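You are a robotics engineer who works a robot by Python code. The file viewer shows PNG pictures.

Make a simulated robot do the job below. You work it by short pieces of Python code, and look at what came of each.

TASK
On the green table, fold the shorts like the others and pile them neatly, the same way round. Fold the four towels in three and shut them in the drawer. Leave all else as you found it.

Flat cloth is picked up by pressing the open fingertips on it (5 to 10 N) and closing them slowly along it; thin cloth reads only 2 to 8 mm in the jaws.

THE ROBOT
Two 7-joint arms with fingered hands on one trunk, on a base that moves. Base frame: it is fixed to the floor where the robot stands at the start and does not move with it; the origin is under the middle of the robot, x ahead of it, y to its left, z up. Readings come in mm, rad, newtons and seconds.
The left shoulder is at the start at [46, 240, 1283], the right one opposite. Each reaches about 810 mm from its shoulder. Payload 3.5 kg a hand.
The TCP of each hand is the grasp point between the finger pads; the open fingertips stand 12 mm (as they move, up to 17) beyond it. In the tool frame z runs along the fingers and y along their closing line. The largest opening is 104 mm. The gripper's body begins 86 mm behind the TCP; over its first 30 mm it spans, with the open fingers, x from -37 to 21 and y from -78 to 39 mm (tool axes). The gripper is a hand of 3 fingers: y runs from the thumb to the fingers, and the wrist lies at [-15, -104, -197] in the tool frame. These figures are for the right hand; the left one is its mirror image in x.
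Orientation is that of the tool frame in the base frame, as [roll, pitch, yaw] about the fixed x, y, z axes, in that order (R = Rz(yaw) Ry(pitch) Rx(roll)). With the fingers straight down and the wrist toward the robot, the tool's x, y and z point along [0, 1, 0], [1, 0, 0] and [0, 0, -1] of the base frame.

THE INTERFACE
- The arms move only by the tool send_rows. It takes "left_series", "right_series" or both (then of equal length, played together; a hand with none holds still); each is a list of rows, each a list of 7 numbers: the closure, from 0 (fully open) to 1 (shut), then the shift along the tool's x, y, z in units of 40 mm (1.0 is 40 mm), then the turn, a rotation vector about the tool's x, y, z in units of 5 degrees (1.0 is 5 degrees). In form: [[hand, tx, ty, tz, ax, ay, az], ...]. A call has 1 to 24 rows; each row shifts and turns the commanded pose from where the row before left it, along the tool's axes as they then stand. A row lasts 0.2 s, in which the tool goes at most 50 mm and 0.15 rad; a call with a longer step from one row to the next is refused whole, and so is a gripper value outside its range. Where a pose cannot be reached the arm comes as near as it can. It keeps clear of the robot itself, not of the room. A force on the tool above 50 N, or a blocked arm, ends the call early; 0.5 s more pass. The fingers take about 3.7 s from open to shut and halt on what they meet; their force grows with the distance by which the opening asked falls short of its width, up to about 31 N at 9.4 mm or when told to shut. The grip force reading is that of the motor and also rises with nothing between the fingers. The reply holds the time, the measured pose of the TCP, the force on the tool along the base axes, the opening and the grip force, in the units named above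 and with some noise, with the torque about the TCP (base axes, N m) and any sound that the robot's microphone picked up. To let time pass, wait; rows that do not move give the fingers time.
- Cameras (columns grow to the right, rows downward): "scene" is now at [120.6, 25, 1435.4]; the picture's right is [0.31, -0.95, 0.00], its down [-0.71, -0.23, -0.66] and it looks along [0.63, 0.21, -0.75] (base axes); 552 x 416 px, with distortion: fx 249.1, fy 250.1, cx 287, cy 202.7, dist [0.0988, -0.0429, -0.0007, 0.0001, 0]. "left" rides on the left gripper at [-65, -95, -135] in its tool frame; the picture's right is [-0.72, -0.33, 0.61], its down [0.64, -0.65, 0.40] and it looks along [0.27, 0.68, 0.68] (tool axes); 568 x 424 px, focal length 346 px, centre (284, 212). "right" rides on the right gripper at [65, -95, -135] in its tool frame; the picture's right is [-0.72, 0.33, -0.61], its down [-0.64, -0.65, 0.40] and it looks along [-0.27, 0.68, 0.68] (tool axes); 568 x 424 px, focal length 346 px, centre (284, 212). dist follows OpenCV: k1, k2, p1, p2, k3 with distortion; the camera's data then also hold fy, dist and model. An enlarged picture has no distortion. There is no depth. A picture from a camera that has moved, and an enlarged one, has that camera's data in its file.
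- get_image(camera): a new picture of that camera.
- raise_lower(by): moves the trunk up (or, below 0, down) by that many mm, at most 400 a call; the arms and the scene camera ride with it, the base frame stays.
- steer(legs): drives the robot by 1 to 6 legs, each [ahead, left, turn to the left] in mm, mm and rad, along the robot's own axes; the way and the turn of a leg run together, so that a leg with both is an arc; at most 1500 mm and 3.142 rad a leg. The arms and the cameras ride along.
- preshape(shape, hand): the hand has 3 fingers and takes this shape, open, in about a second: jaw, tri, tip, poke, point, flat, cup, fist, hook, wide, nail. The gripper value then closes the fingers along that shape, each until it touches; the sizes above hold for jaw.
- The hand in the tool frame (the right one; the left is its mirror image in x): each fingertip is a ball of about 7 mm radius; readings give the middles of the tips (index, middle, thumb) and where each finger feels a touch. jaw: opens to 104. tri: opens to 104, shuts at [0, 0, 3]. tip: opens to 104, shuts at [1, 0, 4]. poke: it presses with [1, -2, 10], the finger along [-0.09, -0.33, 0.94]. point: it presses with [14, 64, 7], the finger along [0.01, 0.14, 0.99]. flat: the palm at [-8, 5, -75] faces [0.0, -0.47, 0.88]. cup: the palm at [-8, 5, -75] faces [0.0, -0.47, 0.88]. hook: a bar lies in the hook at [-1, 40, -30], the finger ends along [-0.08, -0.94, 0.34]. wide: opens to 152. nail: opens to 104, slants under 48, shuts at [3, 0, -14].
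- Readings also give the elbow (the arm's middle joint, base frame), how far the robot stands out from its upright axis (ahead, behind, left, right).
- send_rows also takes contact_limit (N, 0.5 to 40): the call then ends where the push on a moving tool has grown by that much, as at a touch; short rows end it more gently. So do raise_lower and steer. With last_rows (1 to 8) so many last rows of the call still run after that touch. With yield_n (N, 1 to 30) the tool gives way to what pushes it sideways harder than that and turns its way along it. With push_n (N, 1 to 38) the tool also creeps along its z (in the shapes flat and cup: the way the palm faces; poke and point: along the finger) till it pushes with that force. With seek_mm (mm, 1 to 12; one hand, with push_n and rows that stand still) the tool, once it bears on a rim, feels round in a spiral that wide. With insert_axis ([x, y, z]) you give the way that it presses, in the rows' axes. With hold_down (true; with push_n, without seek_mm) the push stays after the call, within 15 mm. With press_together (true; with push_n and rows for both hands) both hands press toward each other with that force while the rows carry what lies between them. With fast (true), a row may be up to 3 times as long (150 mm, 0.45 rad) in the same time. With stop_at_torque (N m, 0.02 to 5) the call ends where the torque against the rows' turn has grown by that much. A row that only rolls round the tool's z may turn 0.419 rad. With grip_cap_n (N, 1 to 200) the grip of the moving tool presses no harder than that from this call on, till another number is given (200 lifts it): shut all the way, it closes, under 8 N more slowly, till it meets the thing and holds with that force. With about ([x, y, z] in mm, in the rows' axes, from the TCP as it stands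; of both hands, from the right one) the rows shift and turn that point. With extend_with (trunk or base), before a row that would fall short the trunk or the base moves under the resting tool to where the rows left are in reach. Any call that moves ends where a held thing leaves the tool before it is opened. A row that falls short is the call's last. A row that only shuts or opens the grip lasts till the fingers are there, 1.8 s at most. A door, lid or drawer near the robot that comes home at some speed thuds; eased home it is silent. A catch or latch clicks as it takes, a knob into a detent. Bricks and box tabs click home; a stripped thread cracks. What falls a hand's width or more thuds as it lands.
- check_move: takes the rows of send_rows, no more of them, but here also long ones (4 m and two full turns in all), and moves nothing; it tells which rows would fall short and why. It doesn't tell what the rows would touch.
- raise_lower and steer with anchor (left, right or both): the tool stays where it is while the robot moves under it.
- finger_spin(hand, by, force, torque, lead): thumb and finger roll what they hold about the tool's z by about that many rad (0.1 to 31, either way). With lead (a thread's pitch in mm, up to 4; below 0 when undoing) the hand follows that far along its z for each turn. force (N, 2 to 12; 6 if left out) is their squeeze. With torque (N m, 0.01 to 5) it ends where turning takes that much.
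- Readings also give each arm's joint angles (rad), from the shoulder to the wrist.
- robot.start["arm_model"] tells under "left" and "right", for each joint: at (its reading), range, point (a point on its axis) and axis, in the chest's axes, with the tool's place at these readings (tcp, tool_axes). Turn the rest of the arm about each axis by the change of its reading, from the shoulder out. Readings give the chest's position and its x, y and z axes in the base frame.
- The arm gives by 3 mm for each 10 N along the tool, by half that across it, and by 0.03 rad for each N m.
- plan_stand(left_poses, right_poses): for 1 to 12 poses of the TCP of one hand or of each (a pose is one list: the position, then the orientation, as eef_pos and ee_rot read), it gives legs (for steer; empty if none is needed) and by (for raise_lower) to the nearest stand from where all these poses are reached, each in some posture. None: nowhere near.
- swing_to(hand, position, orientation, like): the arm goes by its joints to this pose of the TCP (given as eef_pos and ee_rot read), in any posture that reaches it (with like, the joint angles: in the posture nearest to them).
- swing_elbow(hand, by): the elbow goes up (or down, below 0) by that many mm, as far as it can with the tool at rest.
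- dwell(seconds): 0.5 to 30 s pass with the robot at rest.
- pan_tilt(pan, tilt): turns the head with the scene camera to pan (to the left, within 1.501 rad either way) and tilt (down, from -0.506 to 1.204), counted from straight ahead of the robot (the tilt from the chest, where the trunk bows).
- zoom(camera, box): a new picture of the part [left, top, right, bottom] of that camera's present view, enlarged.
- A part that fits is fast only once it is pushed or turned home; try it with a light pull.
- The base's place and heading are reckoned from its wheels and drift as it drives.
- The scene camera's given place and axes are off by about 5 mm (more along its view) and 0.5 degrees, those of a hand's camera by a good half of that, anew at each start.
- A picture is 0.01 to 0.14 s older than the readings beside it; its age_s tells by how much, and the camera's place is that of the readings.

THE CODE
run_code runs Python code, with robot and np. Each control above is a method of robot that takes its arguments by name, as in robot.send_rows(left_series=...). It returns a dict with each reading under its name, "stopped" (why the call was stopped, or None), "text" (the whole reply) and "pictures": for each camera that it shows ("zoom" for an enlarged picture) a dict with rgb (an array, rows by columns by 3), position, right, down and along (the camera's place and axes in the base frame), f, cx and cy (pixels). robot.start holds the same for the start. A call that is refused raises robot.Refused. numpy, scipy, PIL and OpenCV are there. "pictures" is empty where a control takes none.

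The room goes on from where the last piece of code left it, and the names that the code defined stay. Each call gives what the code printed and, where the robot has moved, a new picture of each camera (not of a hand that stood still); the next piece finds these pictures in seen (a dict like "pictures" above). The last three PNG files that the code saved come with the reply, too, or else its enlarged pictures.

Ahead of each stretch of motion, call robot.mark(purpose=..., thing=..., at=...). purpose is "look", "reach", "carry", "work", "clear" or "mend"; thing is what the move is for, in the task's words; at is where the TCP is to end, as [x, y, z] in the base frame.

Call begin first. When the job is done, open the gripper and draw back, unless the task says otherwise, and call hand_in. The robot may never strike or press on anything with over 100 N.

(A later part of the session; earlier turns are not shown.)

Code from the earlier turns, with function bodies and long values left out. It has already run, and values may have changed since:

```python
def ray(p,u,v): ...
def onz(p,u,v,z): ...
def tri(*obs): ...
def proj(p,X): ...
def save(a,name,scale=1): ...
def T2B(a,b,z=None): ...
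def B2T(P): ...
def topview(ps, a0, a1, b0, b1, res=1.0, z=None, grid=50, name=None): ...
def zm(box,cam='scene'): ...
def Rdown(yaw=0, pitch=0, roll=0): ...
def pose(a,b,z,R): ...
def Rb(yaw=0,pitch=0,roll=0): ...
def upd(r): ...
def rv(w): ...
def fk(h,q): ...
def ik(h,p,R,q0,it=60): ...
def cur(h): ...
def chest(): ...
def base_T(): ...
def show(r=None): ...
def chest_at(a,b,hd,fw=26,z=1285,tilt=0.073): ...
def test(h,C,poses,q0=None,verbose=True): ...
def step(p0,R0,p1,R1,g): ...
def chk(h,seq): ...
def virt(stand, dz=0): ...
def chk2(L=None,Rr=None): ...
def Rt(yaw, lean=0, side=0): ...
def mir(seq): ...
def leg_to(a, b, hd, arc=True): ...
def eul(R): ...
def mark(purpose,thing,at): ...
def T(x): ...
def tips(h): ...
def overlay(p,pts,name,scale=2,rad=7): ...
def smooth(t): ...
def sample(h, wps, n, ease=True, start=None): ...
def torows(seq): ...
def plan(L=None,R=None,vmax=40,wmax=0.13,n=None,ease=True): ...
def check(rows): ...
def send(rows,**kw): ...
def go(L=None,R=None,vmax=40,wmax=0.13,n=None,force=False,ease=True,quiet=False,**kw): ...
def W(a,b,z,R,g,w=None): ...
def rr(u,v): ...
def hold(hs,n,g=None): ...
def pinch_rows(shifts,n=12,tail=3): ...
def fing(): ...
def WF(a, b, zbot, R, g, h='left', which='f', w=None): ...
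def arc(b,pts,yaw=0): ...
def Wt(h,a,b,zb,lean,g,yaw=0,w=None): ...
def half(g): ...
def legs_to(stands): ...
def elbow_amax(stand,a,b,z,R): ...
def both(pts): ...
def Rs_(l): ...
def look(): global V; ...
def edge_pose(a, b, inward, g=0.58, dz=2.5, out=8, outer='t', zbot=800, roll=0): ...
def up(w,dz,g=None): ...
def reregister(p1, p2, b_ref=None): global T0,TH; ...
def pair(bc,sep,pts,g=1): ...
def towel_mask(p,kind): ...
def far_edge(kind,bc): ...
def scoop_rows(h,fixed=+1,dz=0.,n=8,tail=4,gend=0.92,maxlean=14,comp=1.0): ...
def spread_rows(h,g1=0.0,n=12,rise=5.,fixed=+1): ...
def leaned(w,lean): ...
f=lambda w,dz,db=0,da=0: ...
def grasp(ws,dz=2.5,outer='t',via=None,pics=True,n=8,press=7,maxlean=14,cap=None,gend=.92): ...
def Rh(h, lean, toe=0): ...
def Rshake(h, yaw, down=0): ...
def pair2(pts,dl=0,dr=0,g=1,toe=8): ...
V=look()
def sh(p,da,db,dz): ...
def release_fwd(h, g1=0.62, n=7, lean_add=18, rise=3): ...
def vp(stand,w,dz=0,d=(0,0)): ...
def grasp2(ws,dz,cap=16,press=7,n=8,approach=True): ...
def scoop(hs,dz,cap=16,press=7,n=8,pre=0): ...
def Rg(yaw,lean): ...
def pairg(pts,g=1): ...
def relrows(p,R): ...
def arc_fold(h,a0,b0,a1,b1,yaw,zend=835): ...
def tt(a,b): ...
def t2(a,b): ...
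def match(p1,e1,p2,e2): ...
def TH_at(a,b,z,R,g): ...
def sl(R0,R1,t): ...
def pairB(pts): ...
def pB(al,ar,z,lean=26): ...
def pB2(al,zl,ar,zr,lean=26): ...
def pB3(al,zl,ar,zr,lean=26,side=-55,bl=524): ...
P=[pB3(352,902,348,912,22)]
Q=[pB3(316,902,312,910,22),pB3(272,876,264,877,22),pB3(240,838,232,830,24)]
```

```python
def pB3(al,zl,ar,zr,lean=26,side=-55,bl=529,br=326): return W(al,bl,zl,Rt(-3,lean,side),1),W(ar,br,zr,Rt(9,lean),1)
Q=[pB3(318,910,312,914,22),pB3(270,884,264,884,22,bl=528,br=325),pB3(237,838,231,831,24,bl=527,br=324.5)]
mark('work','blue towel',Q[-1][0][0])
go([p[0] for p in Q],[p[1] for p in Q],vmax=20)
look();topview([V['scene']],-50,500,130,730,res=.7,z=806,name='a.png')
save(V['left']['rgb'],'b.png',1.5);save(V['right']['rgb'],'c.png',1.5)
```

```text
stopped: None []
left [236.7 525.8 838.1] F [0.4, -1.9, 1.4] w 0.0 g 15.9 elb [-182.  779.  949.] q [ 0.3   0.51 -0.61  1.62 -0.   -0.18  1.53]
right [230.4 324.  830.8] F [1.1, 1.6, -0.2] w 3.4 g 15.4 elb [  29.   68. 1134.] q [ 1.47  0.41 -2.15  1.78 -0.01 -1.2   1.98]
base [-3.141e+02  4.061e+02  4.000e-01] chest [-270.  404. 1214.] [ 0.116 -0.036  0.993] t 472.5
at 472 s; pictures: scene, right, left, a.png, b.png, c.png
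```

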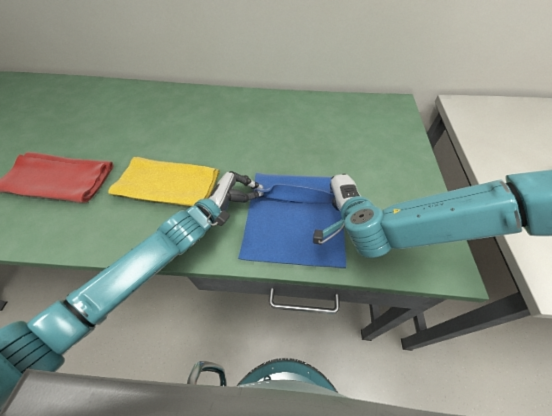

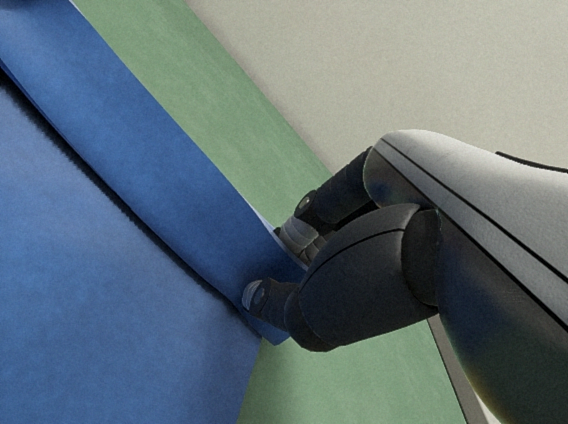

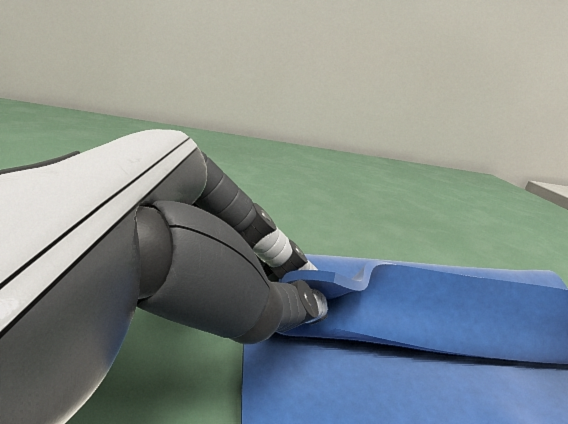

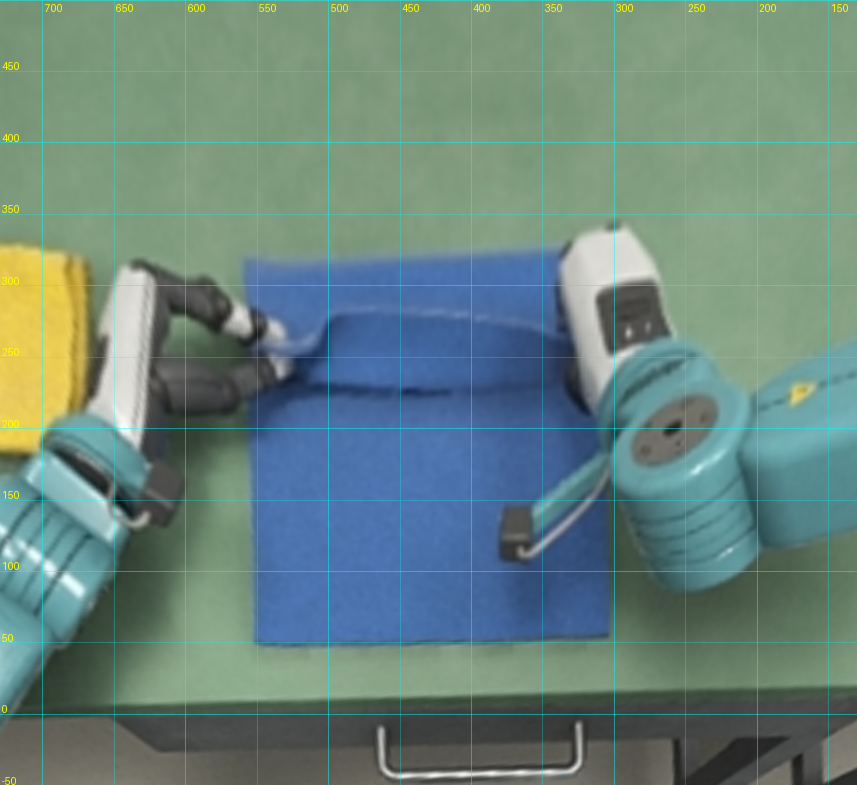

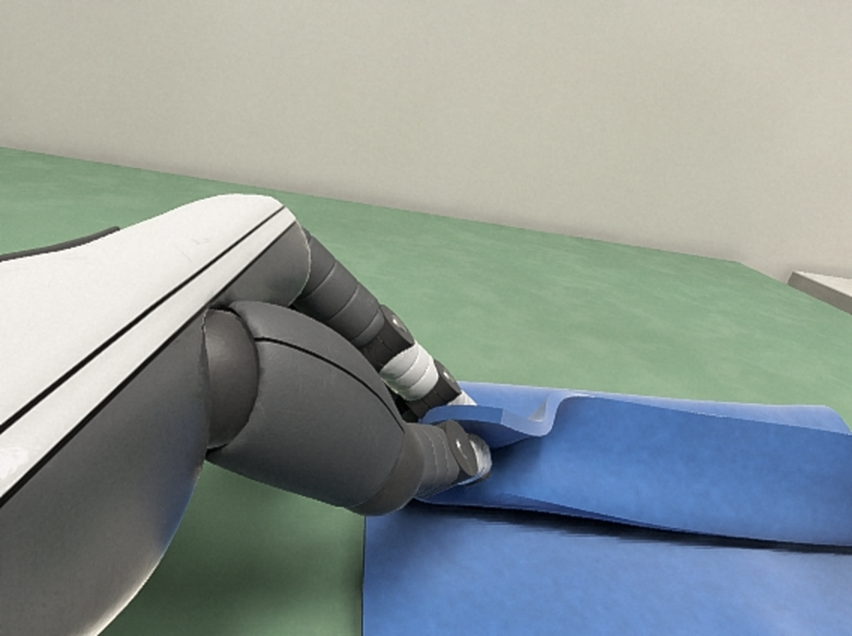

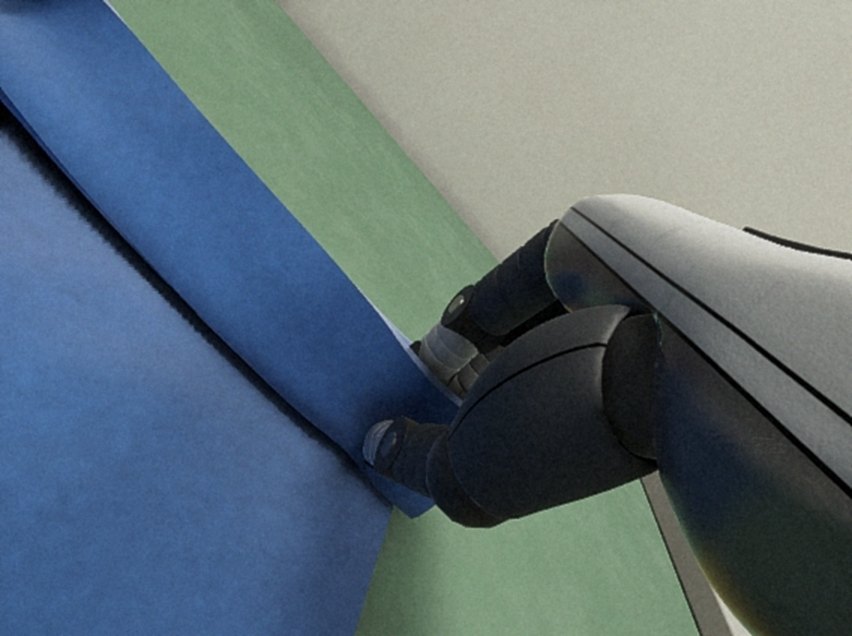

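```python
mark('work','blue towel',T2B(160,527,845))
pl,Rl=cur('left');pr,Rr_=cur('right')
def relrows2(p,R,rise): return torows([(p,R,1)]+[(sh(p,-2.4*i,0,rise*i/6),R,1-.3*i/6) for i in range(1,7)])
send({'left':relrows2(pl,Rl,0),'right':relrows2(pr,Rr_,4)})
go([W(195,526,838,Rt(-3,24,-50),.68),W(160,526,843,Rt(-3,22,-40),.66)],[W(190,325,835,Rt(9,22),.68),W(158,326,840,Rt(7,20),.66)],vmax=18)
look();topview([V['scene']],-50,500,130,730,res=.7,z=806,name='a.png')
save(V['left']['rgb'],'b.png',1.5);save(V['right']['rgb'],'c.png',1.5)
```

```text
stopped: None []
left [159.6 526.3 843.4] F [0.8, -0.6, 1.3] w 35.0 g 0.1 elb [-228.  810.  958.] q [ 0.13  0.63 -0.62  2.   -0.13 -0.53  1.44]
right [158.1 325.6 840.3] F [0.6, 0.9, -1.0] w 35.7 g 0.0 elb [  24.   58. 1130.] q [ 1.46  0.45 -2.14  2.04  0.03 -1.43  1.98]
base [-3.140e+02  4.061e+02  4.000e-01] chest [-269.  404. 1213.] [ 0.116 -0.036  0.992] t 475.8
at 476 s; pictures: scene, right, left, a.png, b.png, c.png
```

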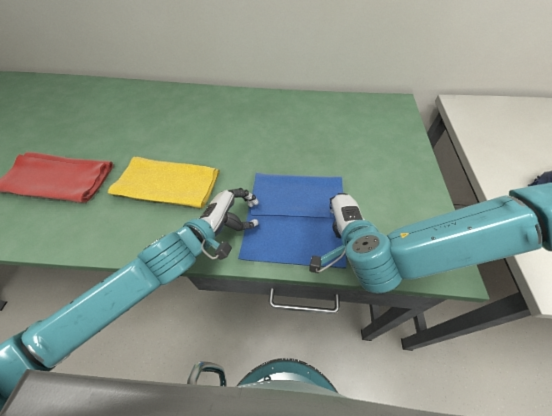

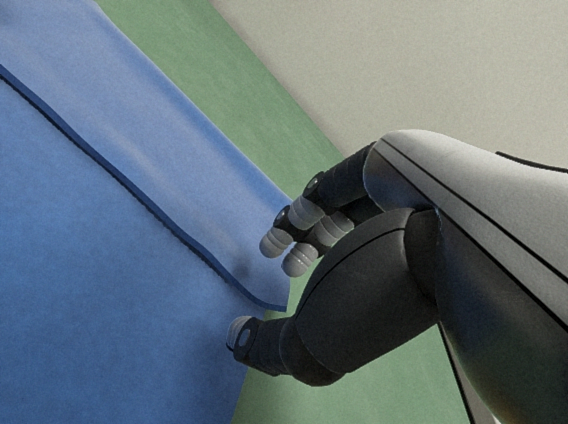

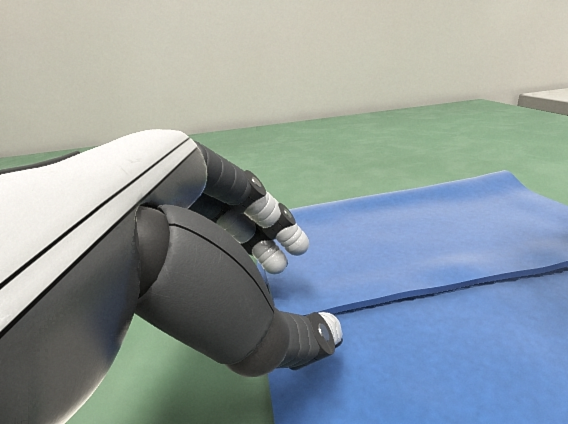

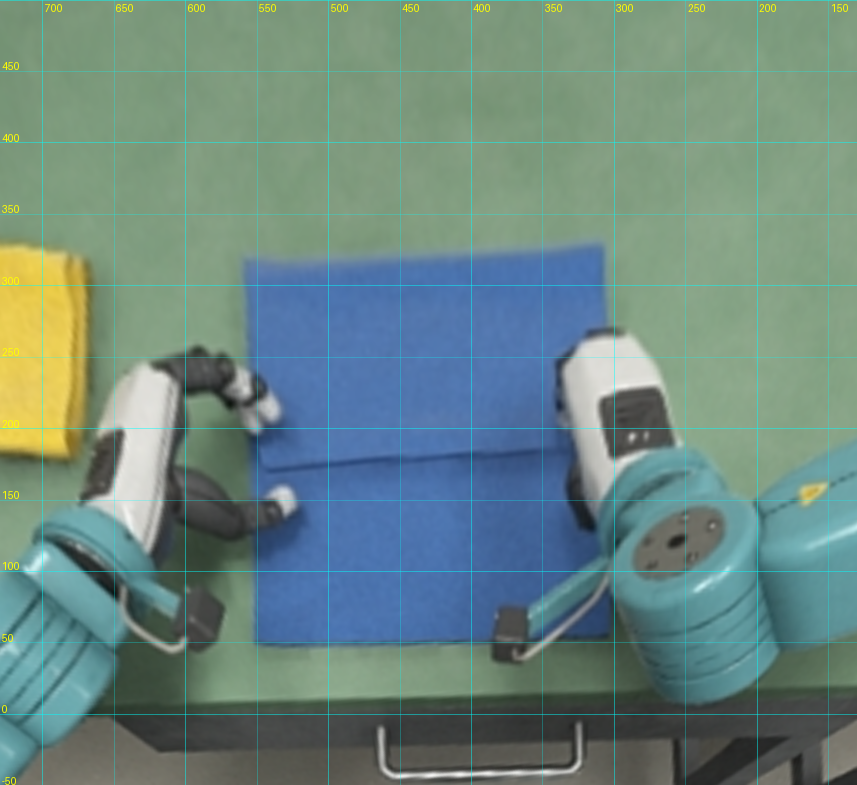

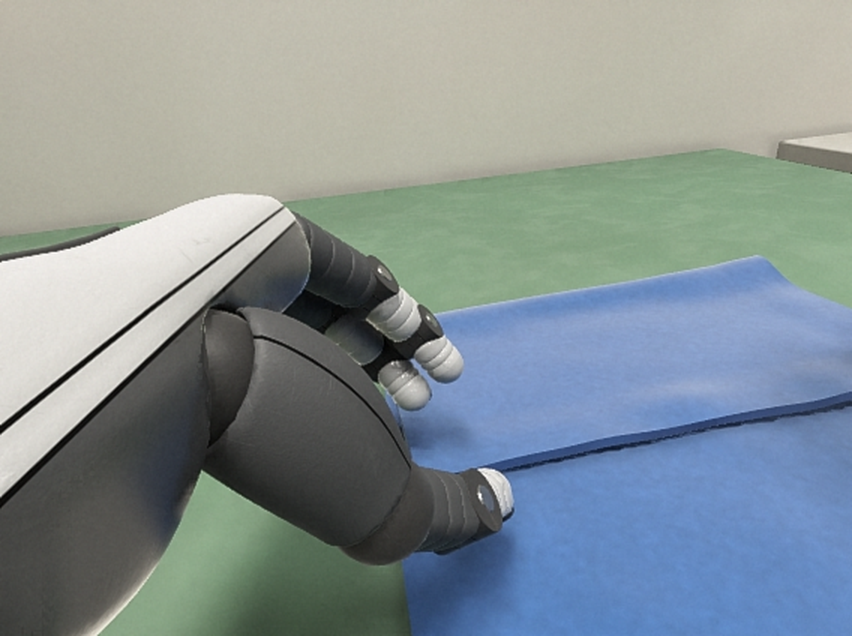

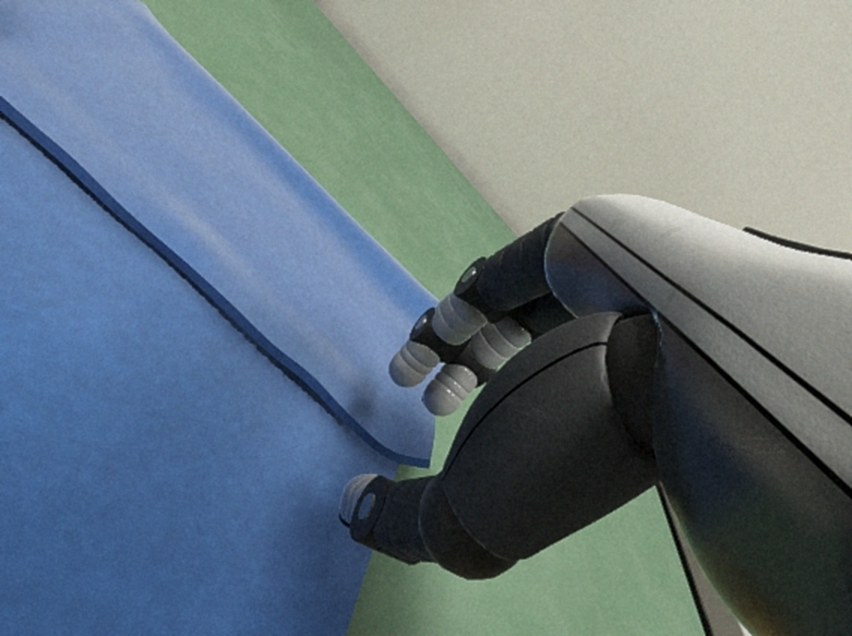

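```python
ws={'left':edge_pose(47,521,1,g=.58,dz=2),'right':edge_pose(50,324,1,g=.58,dz=2)}
mark('reach','blue towel',ws['left'][0])
go([W(110,524,862,Rt(0,8,-15),.6),up(ws['left'],45)],[W(110,325,860,Rt(4,8),.6),up(ws['right'],45)],vmax=30)
look()
topview([V['left']],0,400,230,630,res=.5,z=804,name='b.png');topview([V['right']],0,400,230,630,res=.5,z=804,name='c.png')
```

```text
stopped: None []
left [ 68.7 521.7 858.3] F [0.2, -0.1, 0.0] w 42.9 g 0.0 elb [-146.  778.  960.] q [ 0.46  0.53 -0.96  2.32  0.   -1.7   1.07]
right [ 72.1 324.5 858.3] F [0.4, -0.2, -0.1] w 43.7 g 0.0 elb [  25.   51. 1144.] q [ 1.5   0.48 -2.02  2.26  0.44 -1.54  2.  ]
base [-3.140e+02  4.061e+02  4.000e-01] chest [-270.  405. 1213.] [ 0.116 -0.036  0.993] t 477.8
at 478 s; pictures: scene, right, left, b.png, c.png
```

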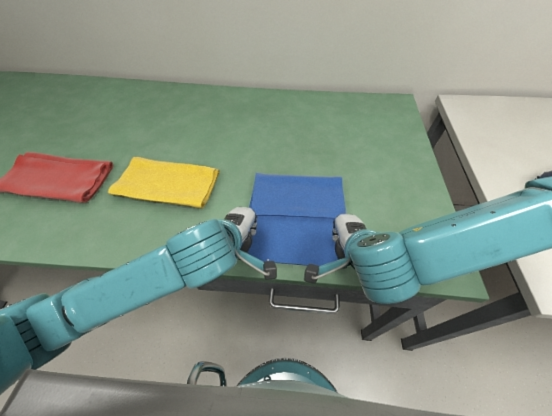

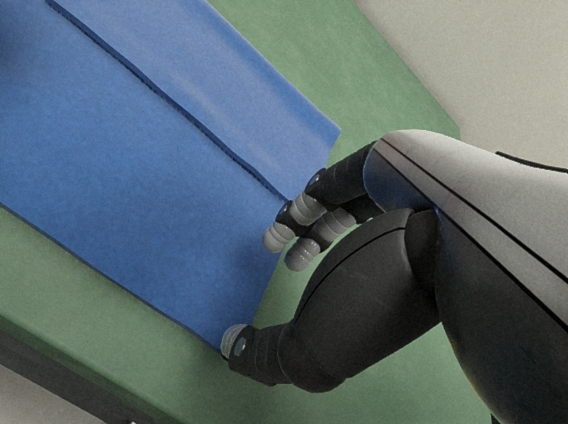

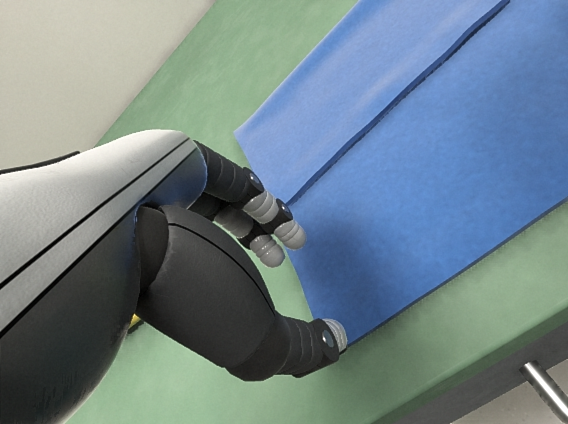

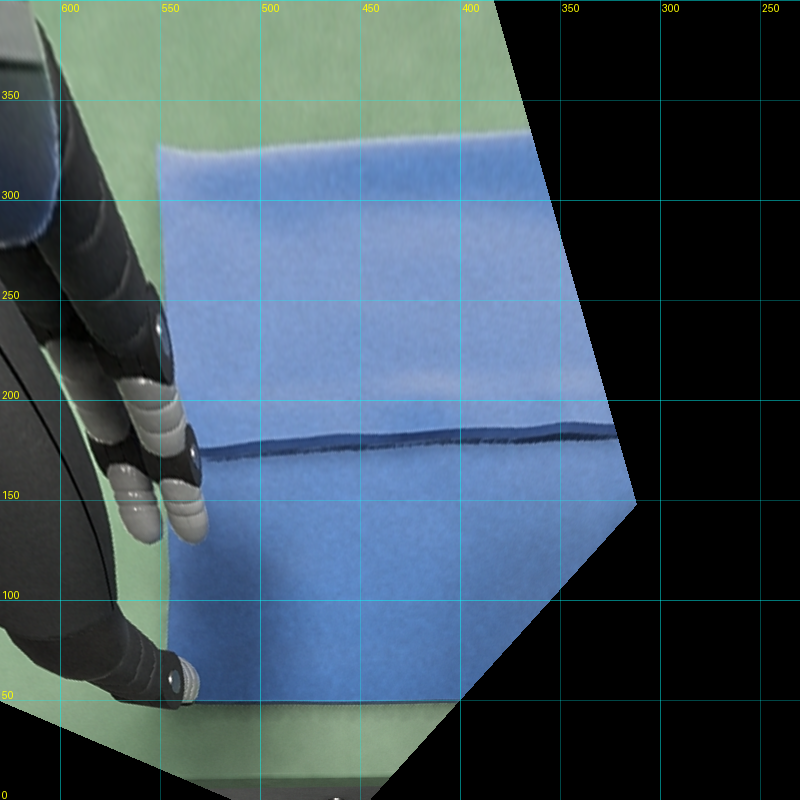

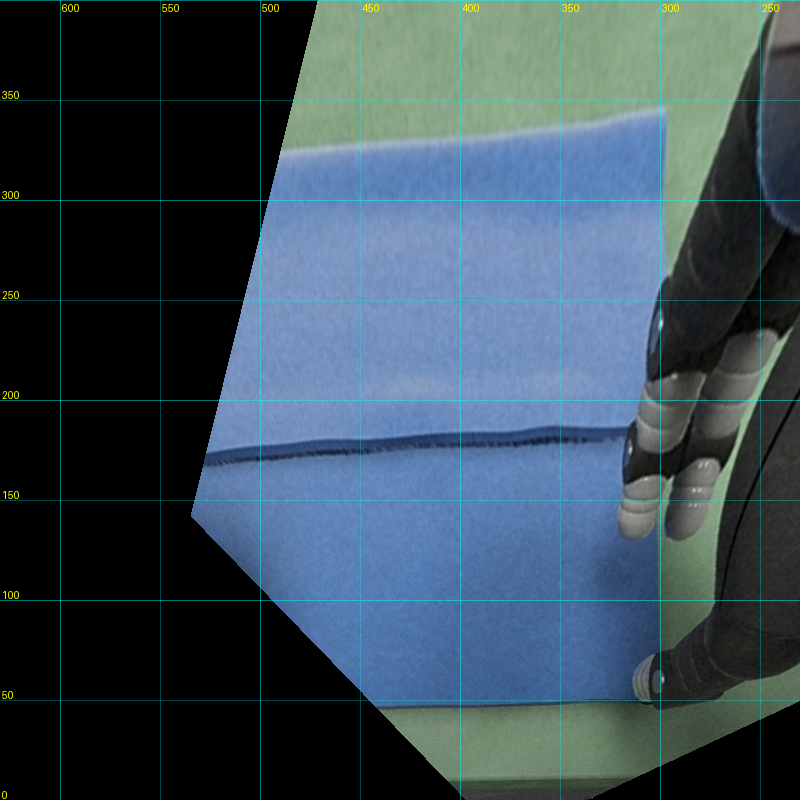

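```python
ws={'left':edge_pose(49,521,1,g=.6,dz=2),'right':edge_pose(50,326,1,g=.6,dz=2)}
mark('reach','blue towel',ws['left'][0])
grasp2(ws,2)
scoop(['left','right'],2,pre=1)
```

```text
['left_touch: [-, -, [-4.6, -32.2, 12.0]]'] [array([ 70.7, 521.6, 813.5]), array([ 70.9, 326.9, 813.6])] [array([ 69.7, 521.4, 813.5]), array([ 70.7, 326.4, 813.5])]
stopped: None []
left [ 86.2 521.4 813.1] F [-0.8, -0.2, 8.4] w 8.4 g 15.6 elb [-158.  782.  957.] q [ 0.42  0.55 -1.02  2.17 -0.12 -1.5   1.12]
right [ 86.3 328.1 813.4] F [-0.4, 1.4, 6.8] w 6.1 g 16.1 elb [  18.   58. 1113.] q [ 1.39  0.45 -2.08  2.12  0.26 -1.48  2.01]
base [-3.140e+02  4.062e+02  4.000e-01] chest [-271.  405. 1213.] [ 0.115 -0.036  0.993] t 483.5
left_fingertips: [[-5.6, 9.8, 3.0], [10.8, 9.3, 1.6], [-1.1, -7.6, 1.2]]
right_fingertips: [[6.6, 8.0, 3.0], [-10.6, 7.7, 2.8], [1.0, -6.1, 0.3]]
at 483 s; pictures: scene, right, left, b.png, c.png
```

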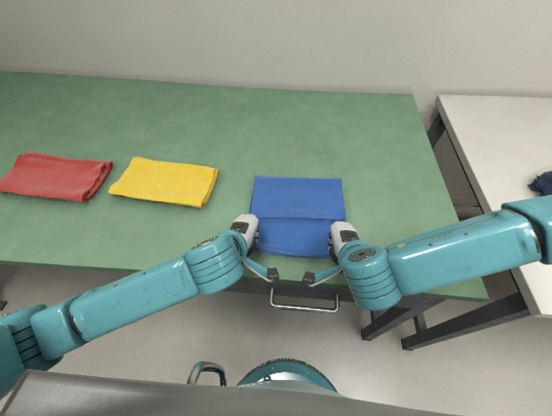

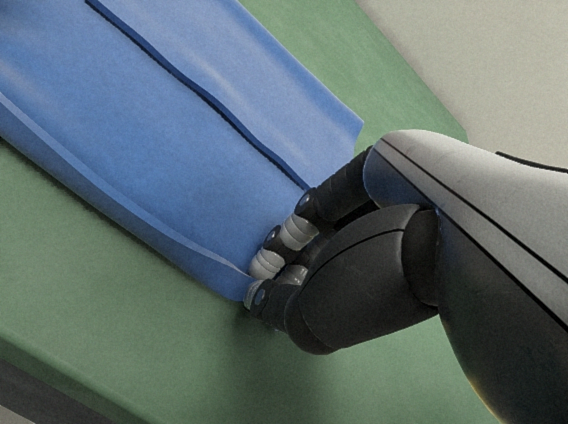

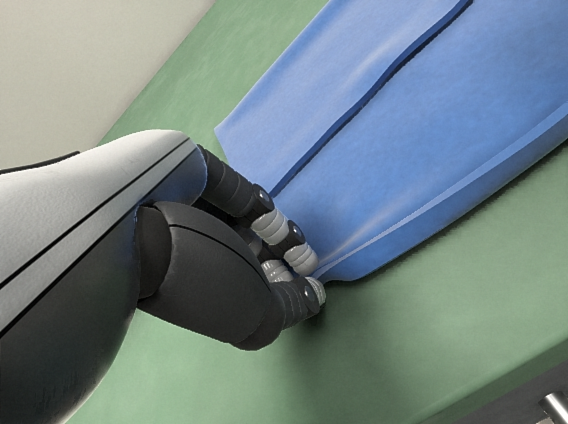

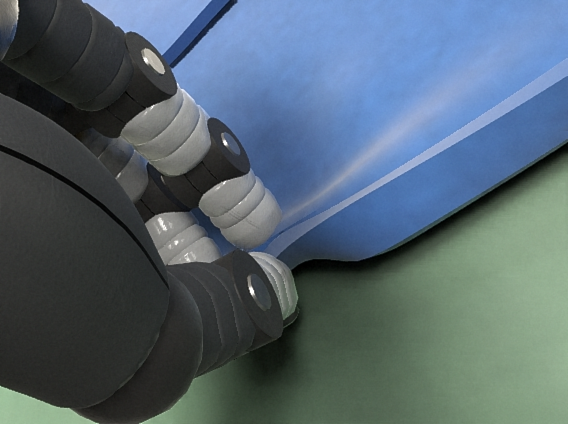

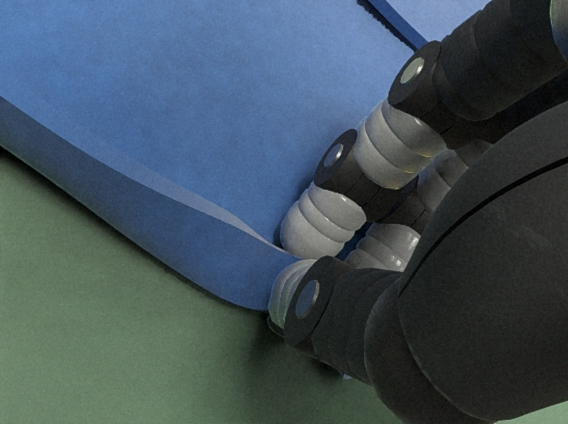

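```python
look();topview([V['scene']],-50,500,130,730,res=.7,z=806,name='a.png')
topview([V['left']],0,400,230,630,res=.5,z=806,name='b.png');topview([V['right']],0,400,230,630,res=.5,z=806,name='c.png')
```

```text
at 483 s; pictures: a.png, b.png, c.png
```

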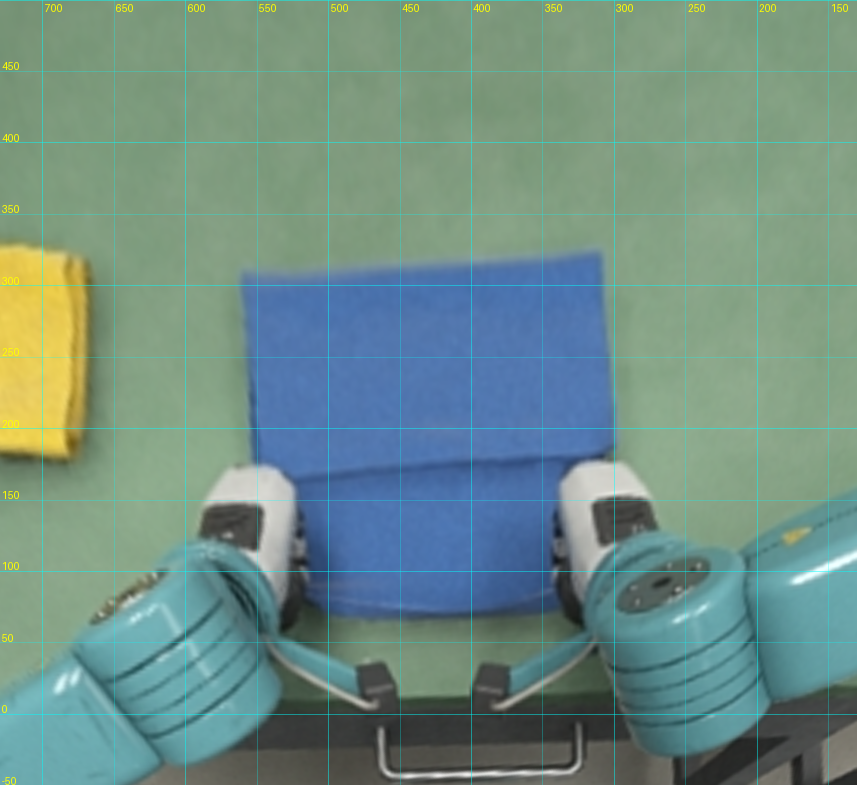

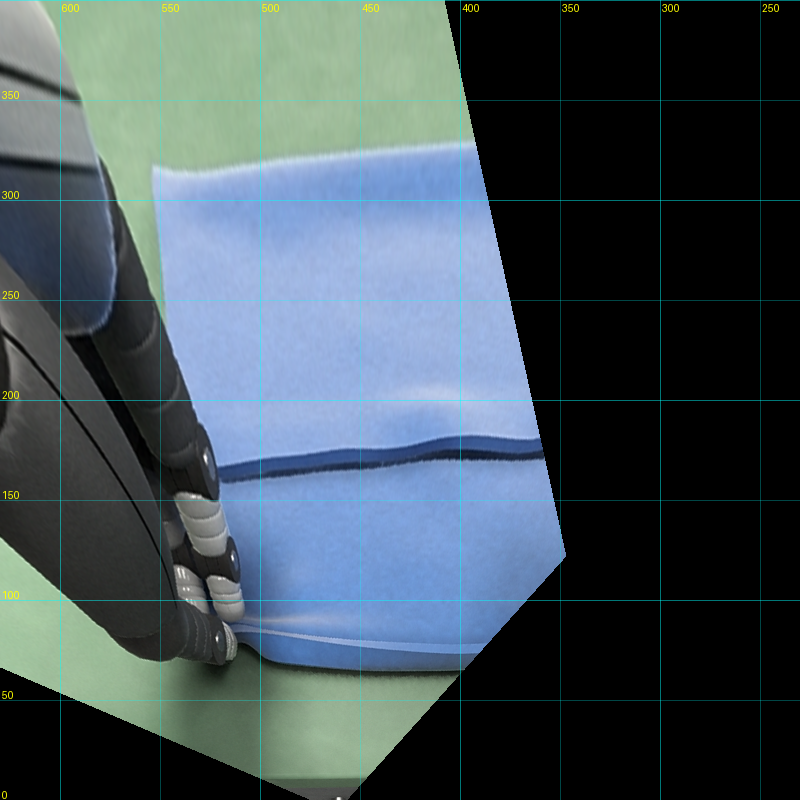

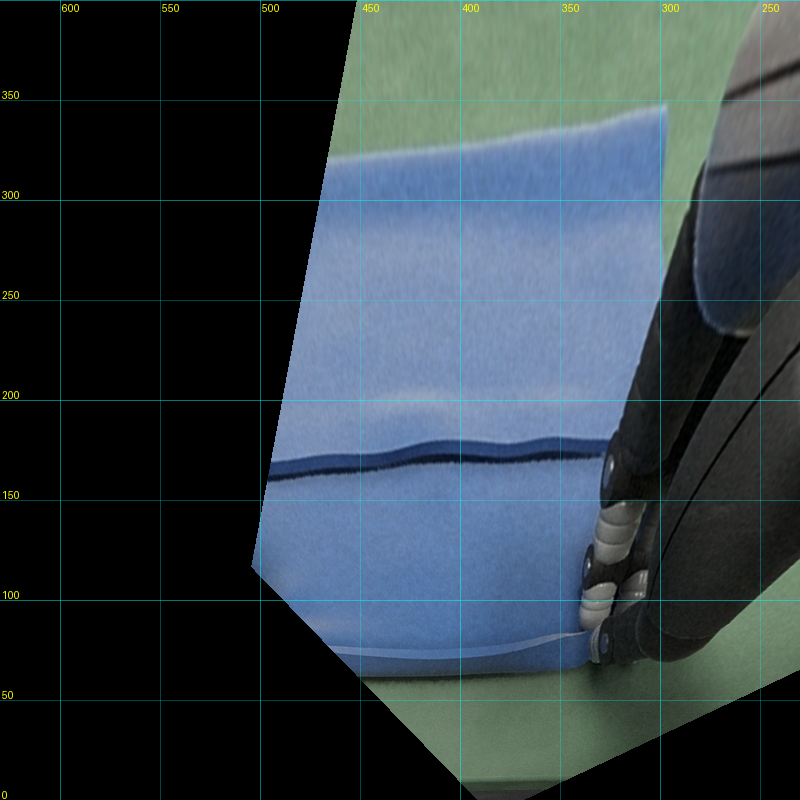

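```python
L=arc_fold('left',86,521.5,218,526.5,2.5);Rr=arc_fold('right',86,328,235,334,2.5)
mark('work','blue towel',L[-1][0])
go(L,Rr,vmax=20)
look();topview([V['scene']],-50,500,130,730,res=.7,z=812,name='a.png')
save(V['left']['rgb'],'b.png',1.5);save(V['right']['rgb'],'c.png',1.5)
```

```text
stopped: None []
left [218.  526.1 830.5] F [-0.9, -0.3, 0.6] w 6.1 g 15.8 elb [-51. 717. 995.] q [ 0.8   0.3  -0.8   1.56  0.38 -1.53  0.78]
right [234.8 332.3 831.5] F [0.0, -0.2, 0.6] w 3.8 g 16.2 elb [  42.   94. 1152.] q [ 1.52  0.33 -1.88  1.41  1.01 -1.03  1.29]
base [-3.140e+02  4.061e+02  4.000e-01] chest [-270.  404. 1213.] [ 0.116 -0.036  0.992] t 486.6
at 487 s; pictures: scene, right, left, a.png, b.png, c.png
```

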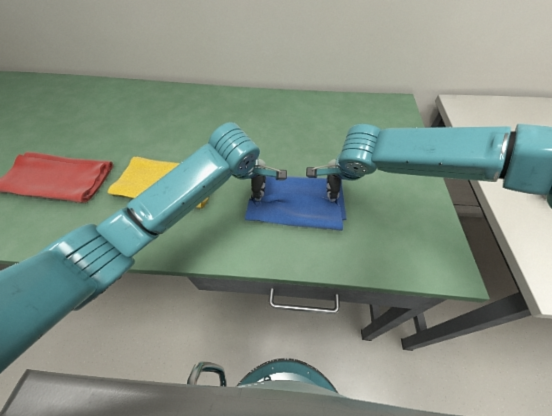

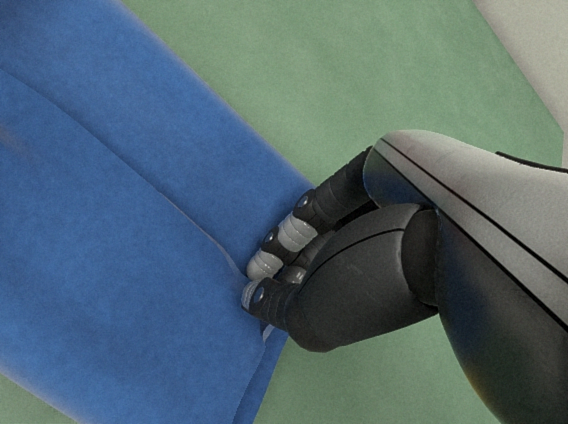

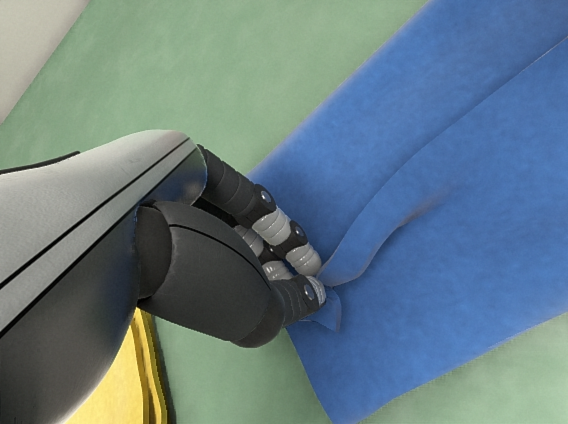

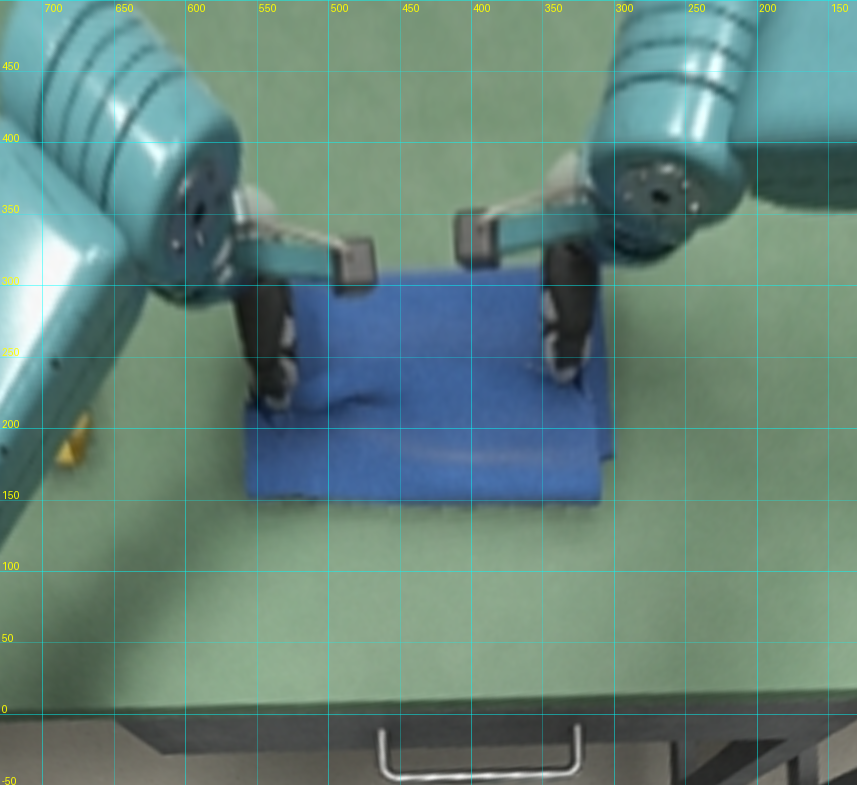

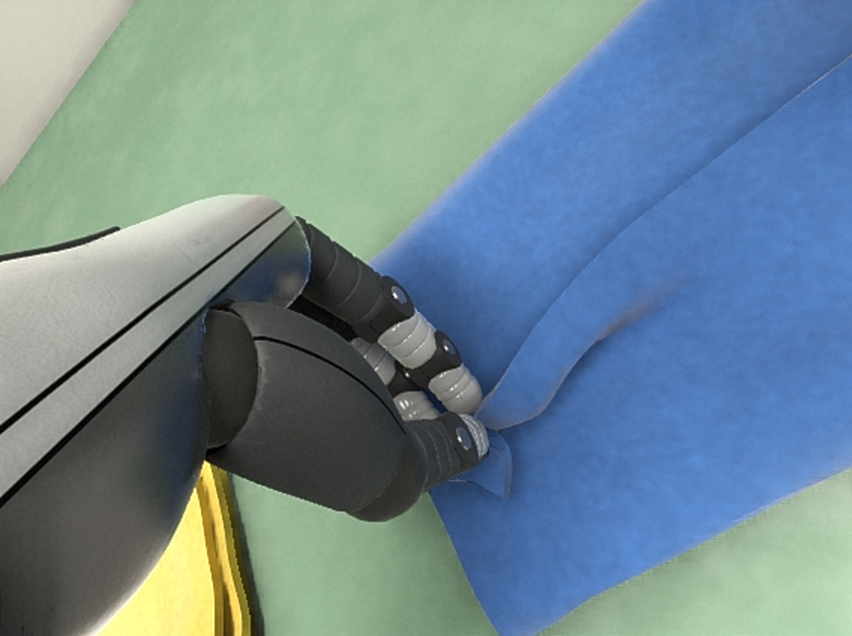

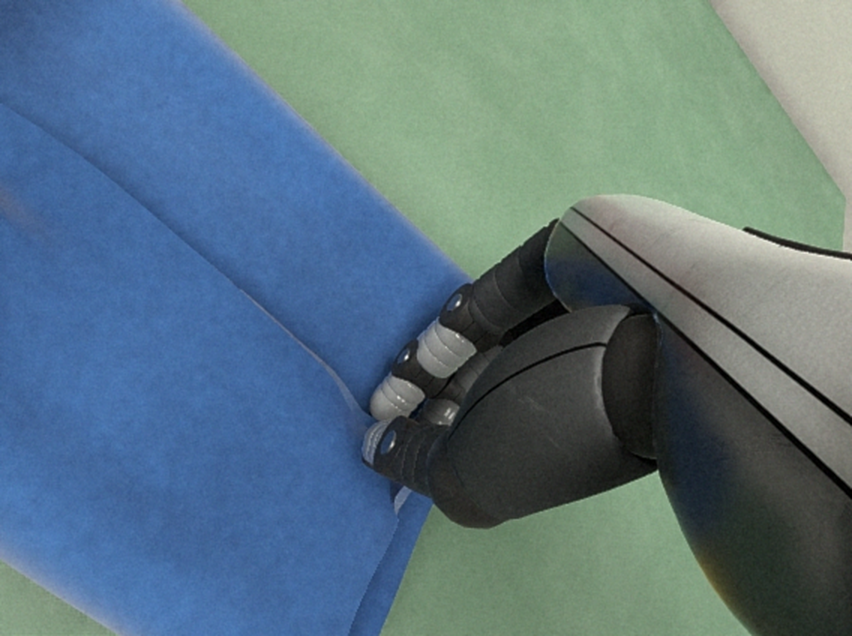

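```python
L=[W(227,524,835,Rg(2.5,-12),1)];Rr=[W(271,331,835,Rg(2.5,-12),1)]
go(L,Rr,vmax=14)
look();topview([V['scene']],-50,500,130,730,res=.7,z=812,name='a.png')
save(V['left']['rgb'],'b.png',1.5);save(V['right']['rgb'],'c.png',1.5)
```

```text
stopped: None []
left [227.1 524.4 835.1] F [-1.0, -0.2, -0.2] w 6.1 g 16.0 elb [ -45.  715. 1001.] q [ 0.84  0.3  -0.82  1.52  0.39 -1.52  0.79]
right [270.7 331.3 835.2] F [-0.1, -0.9, 0.1] w 3.8 g 16.0 elb [  46.  113. 1154.] q [ 1.53  0.27 -1.87  1.23  1.1  -0.98  1.16]
base [-3.141e+02  4.061e+02  4.000e-01] chest [-270.  404. 1213.] [ 0.116 -0.036  0.993] t 487.8
at 488 s; pictures: scene, right, left, a.png, b.png, c.png
```

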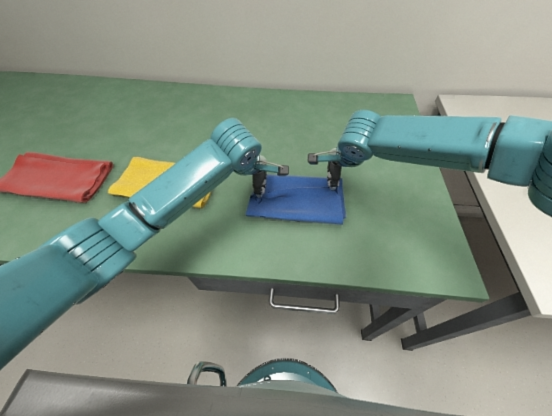

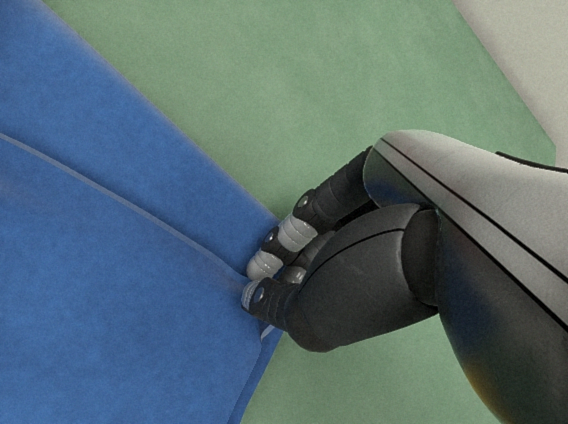

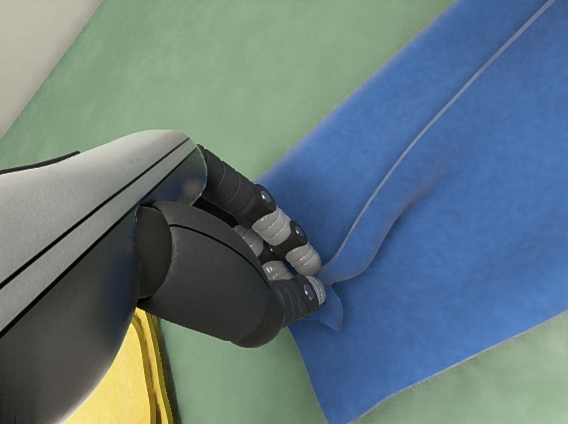

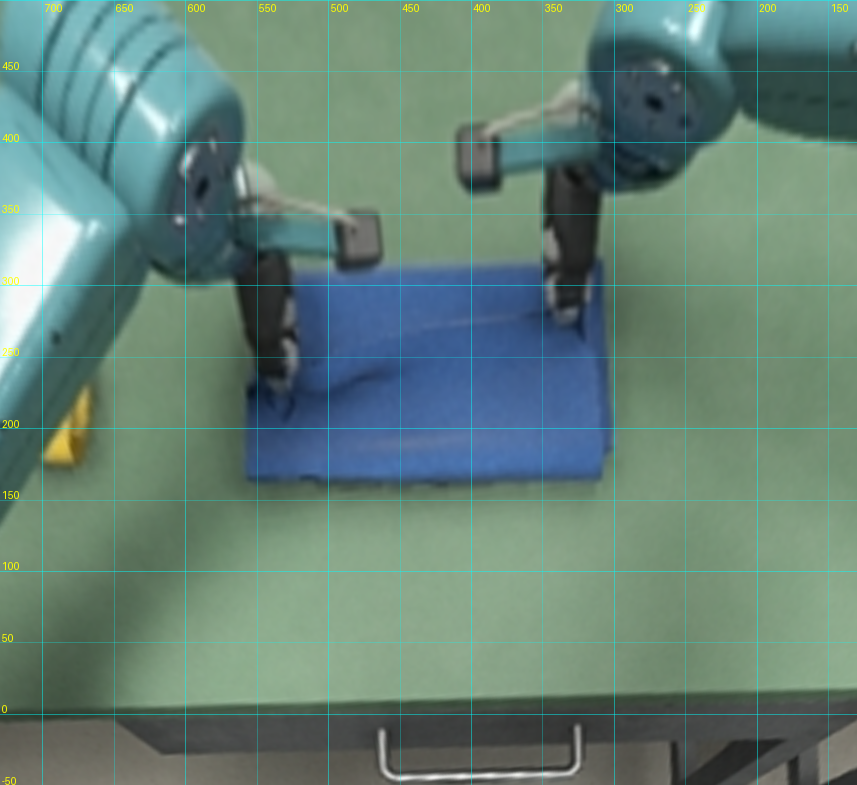

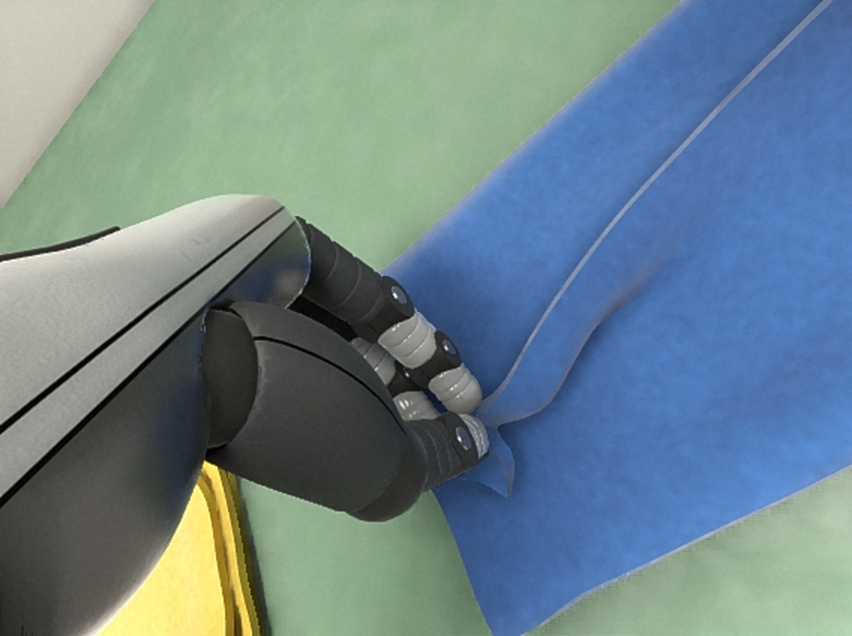

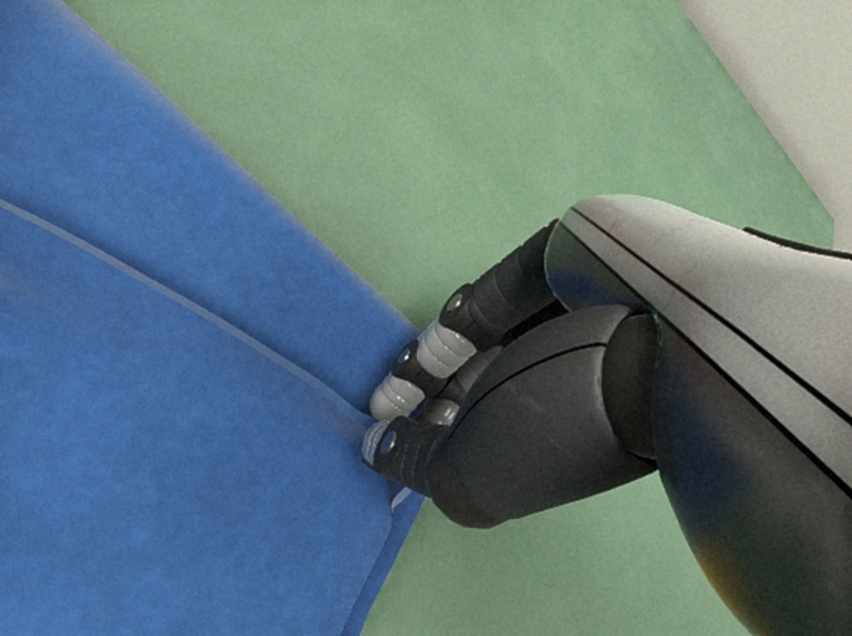

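```python
mark('clear','blue towel',cur('left')[0])
show(send({h:release_fwd(h,g1=.5,n=9,lean_add=20,rise=2) for h in('left','right')}))
look();topview([V['scene']],-50,500,130,730,res=.7,z=812,name='a.png')
save(V['left']['rgb'],'b.png',1.5);save(V['right']['rgb'],'c.png',1.5)
```

```text
stopped: None []
left [250.1 525.5 844. ] F [-0.6, -0.2, -0.2] w 49.4 g 0.2 elb [-72. 733. 983.] q [ 0.73  0.36 -0.87  1.68  0.07 -1.32  0.93]
right [293.9 332.6 844.2] F [0.2, 0.1, -0.5] w 49.0 g 0.1 elb [  38.   91. 1142.] q [ 1.49  0.34 -1.9   1.44  0.53 -0.96  1.59]
base [-3.140e+02  4.061e+02  4.000e-01] chest [-270.  404. 1213.] [ 0.116 -0.036  0.993] t 490.1
at 490 s; pictures: scene, right, left, a.png, b.png, c.png
```

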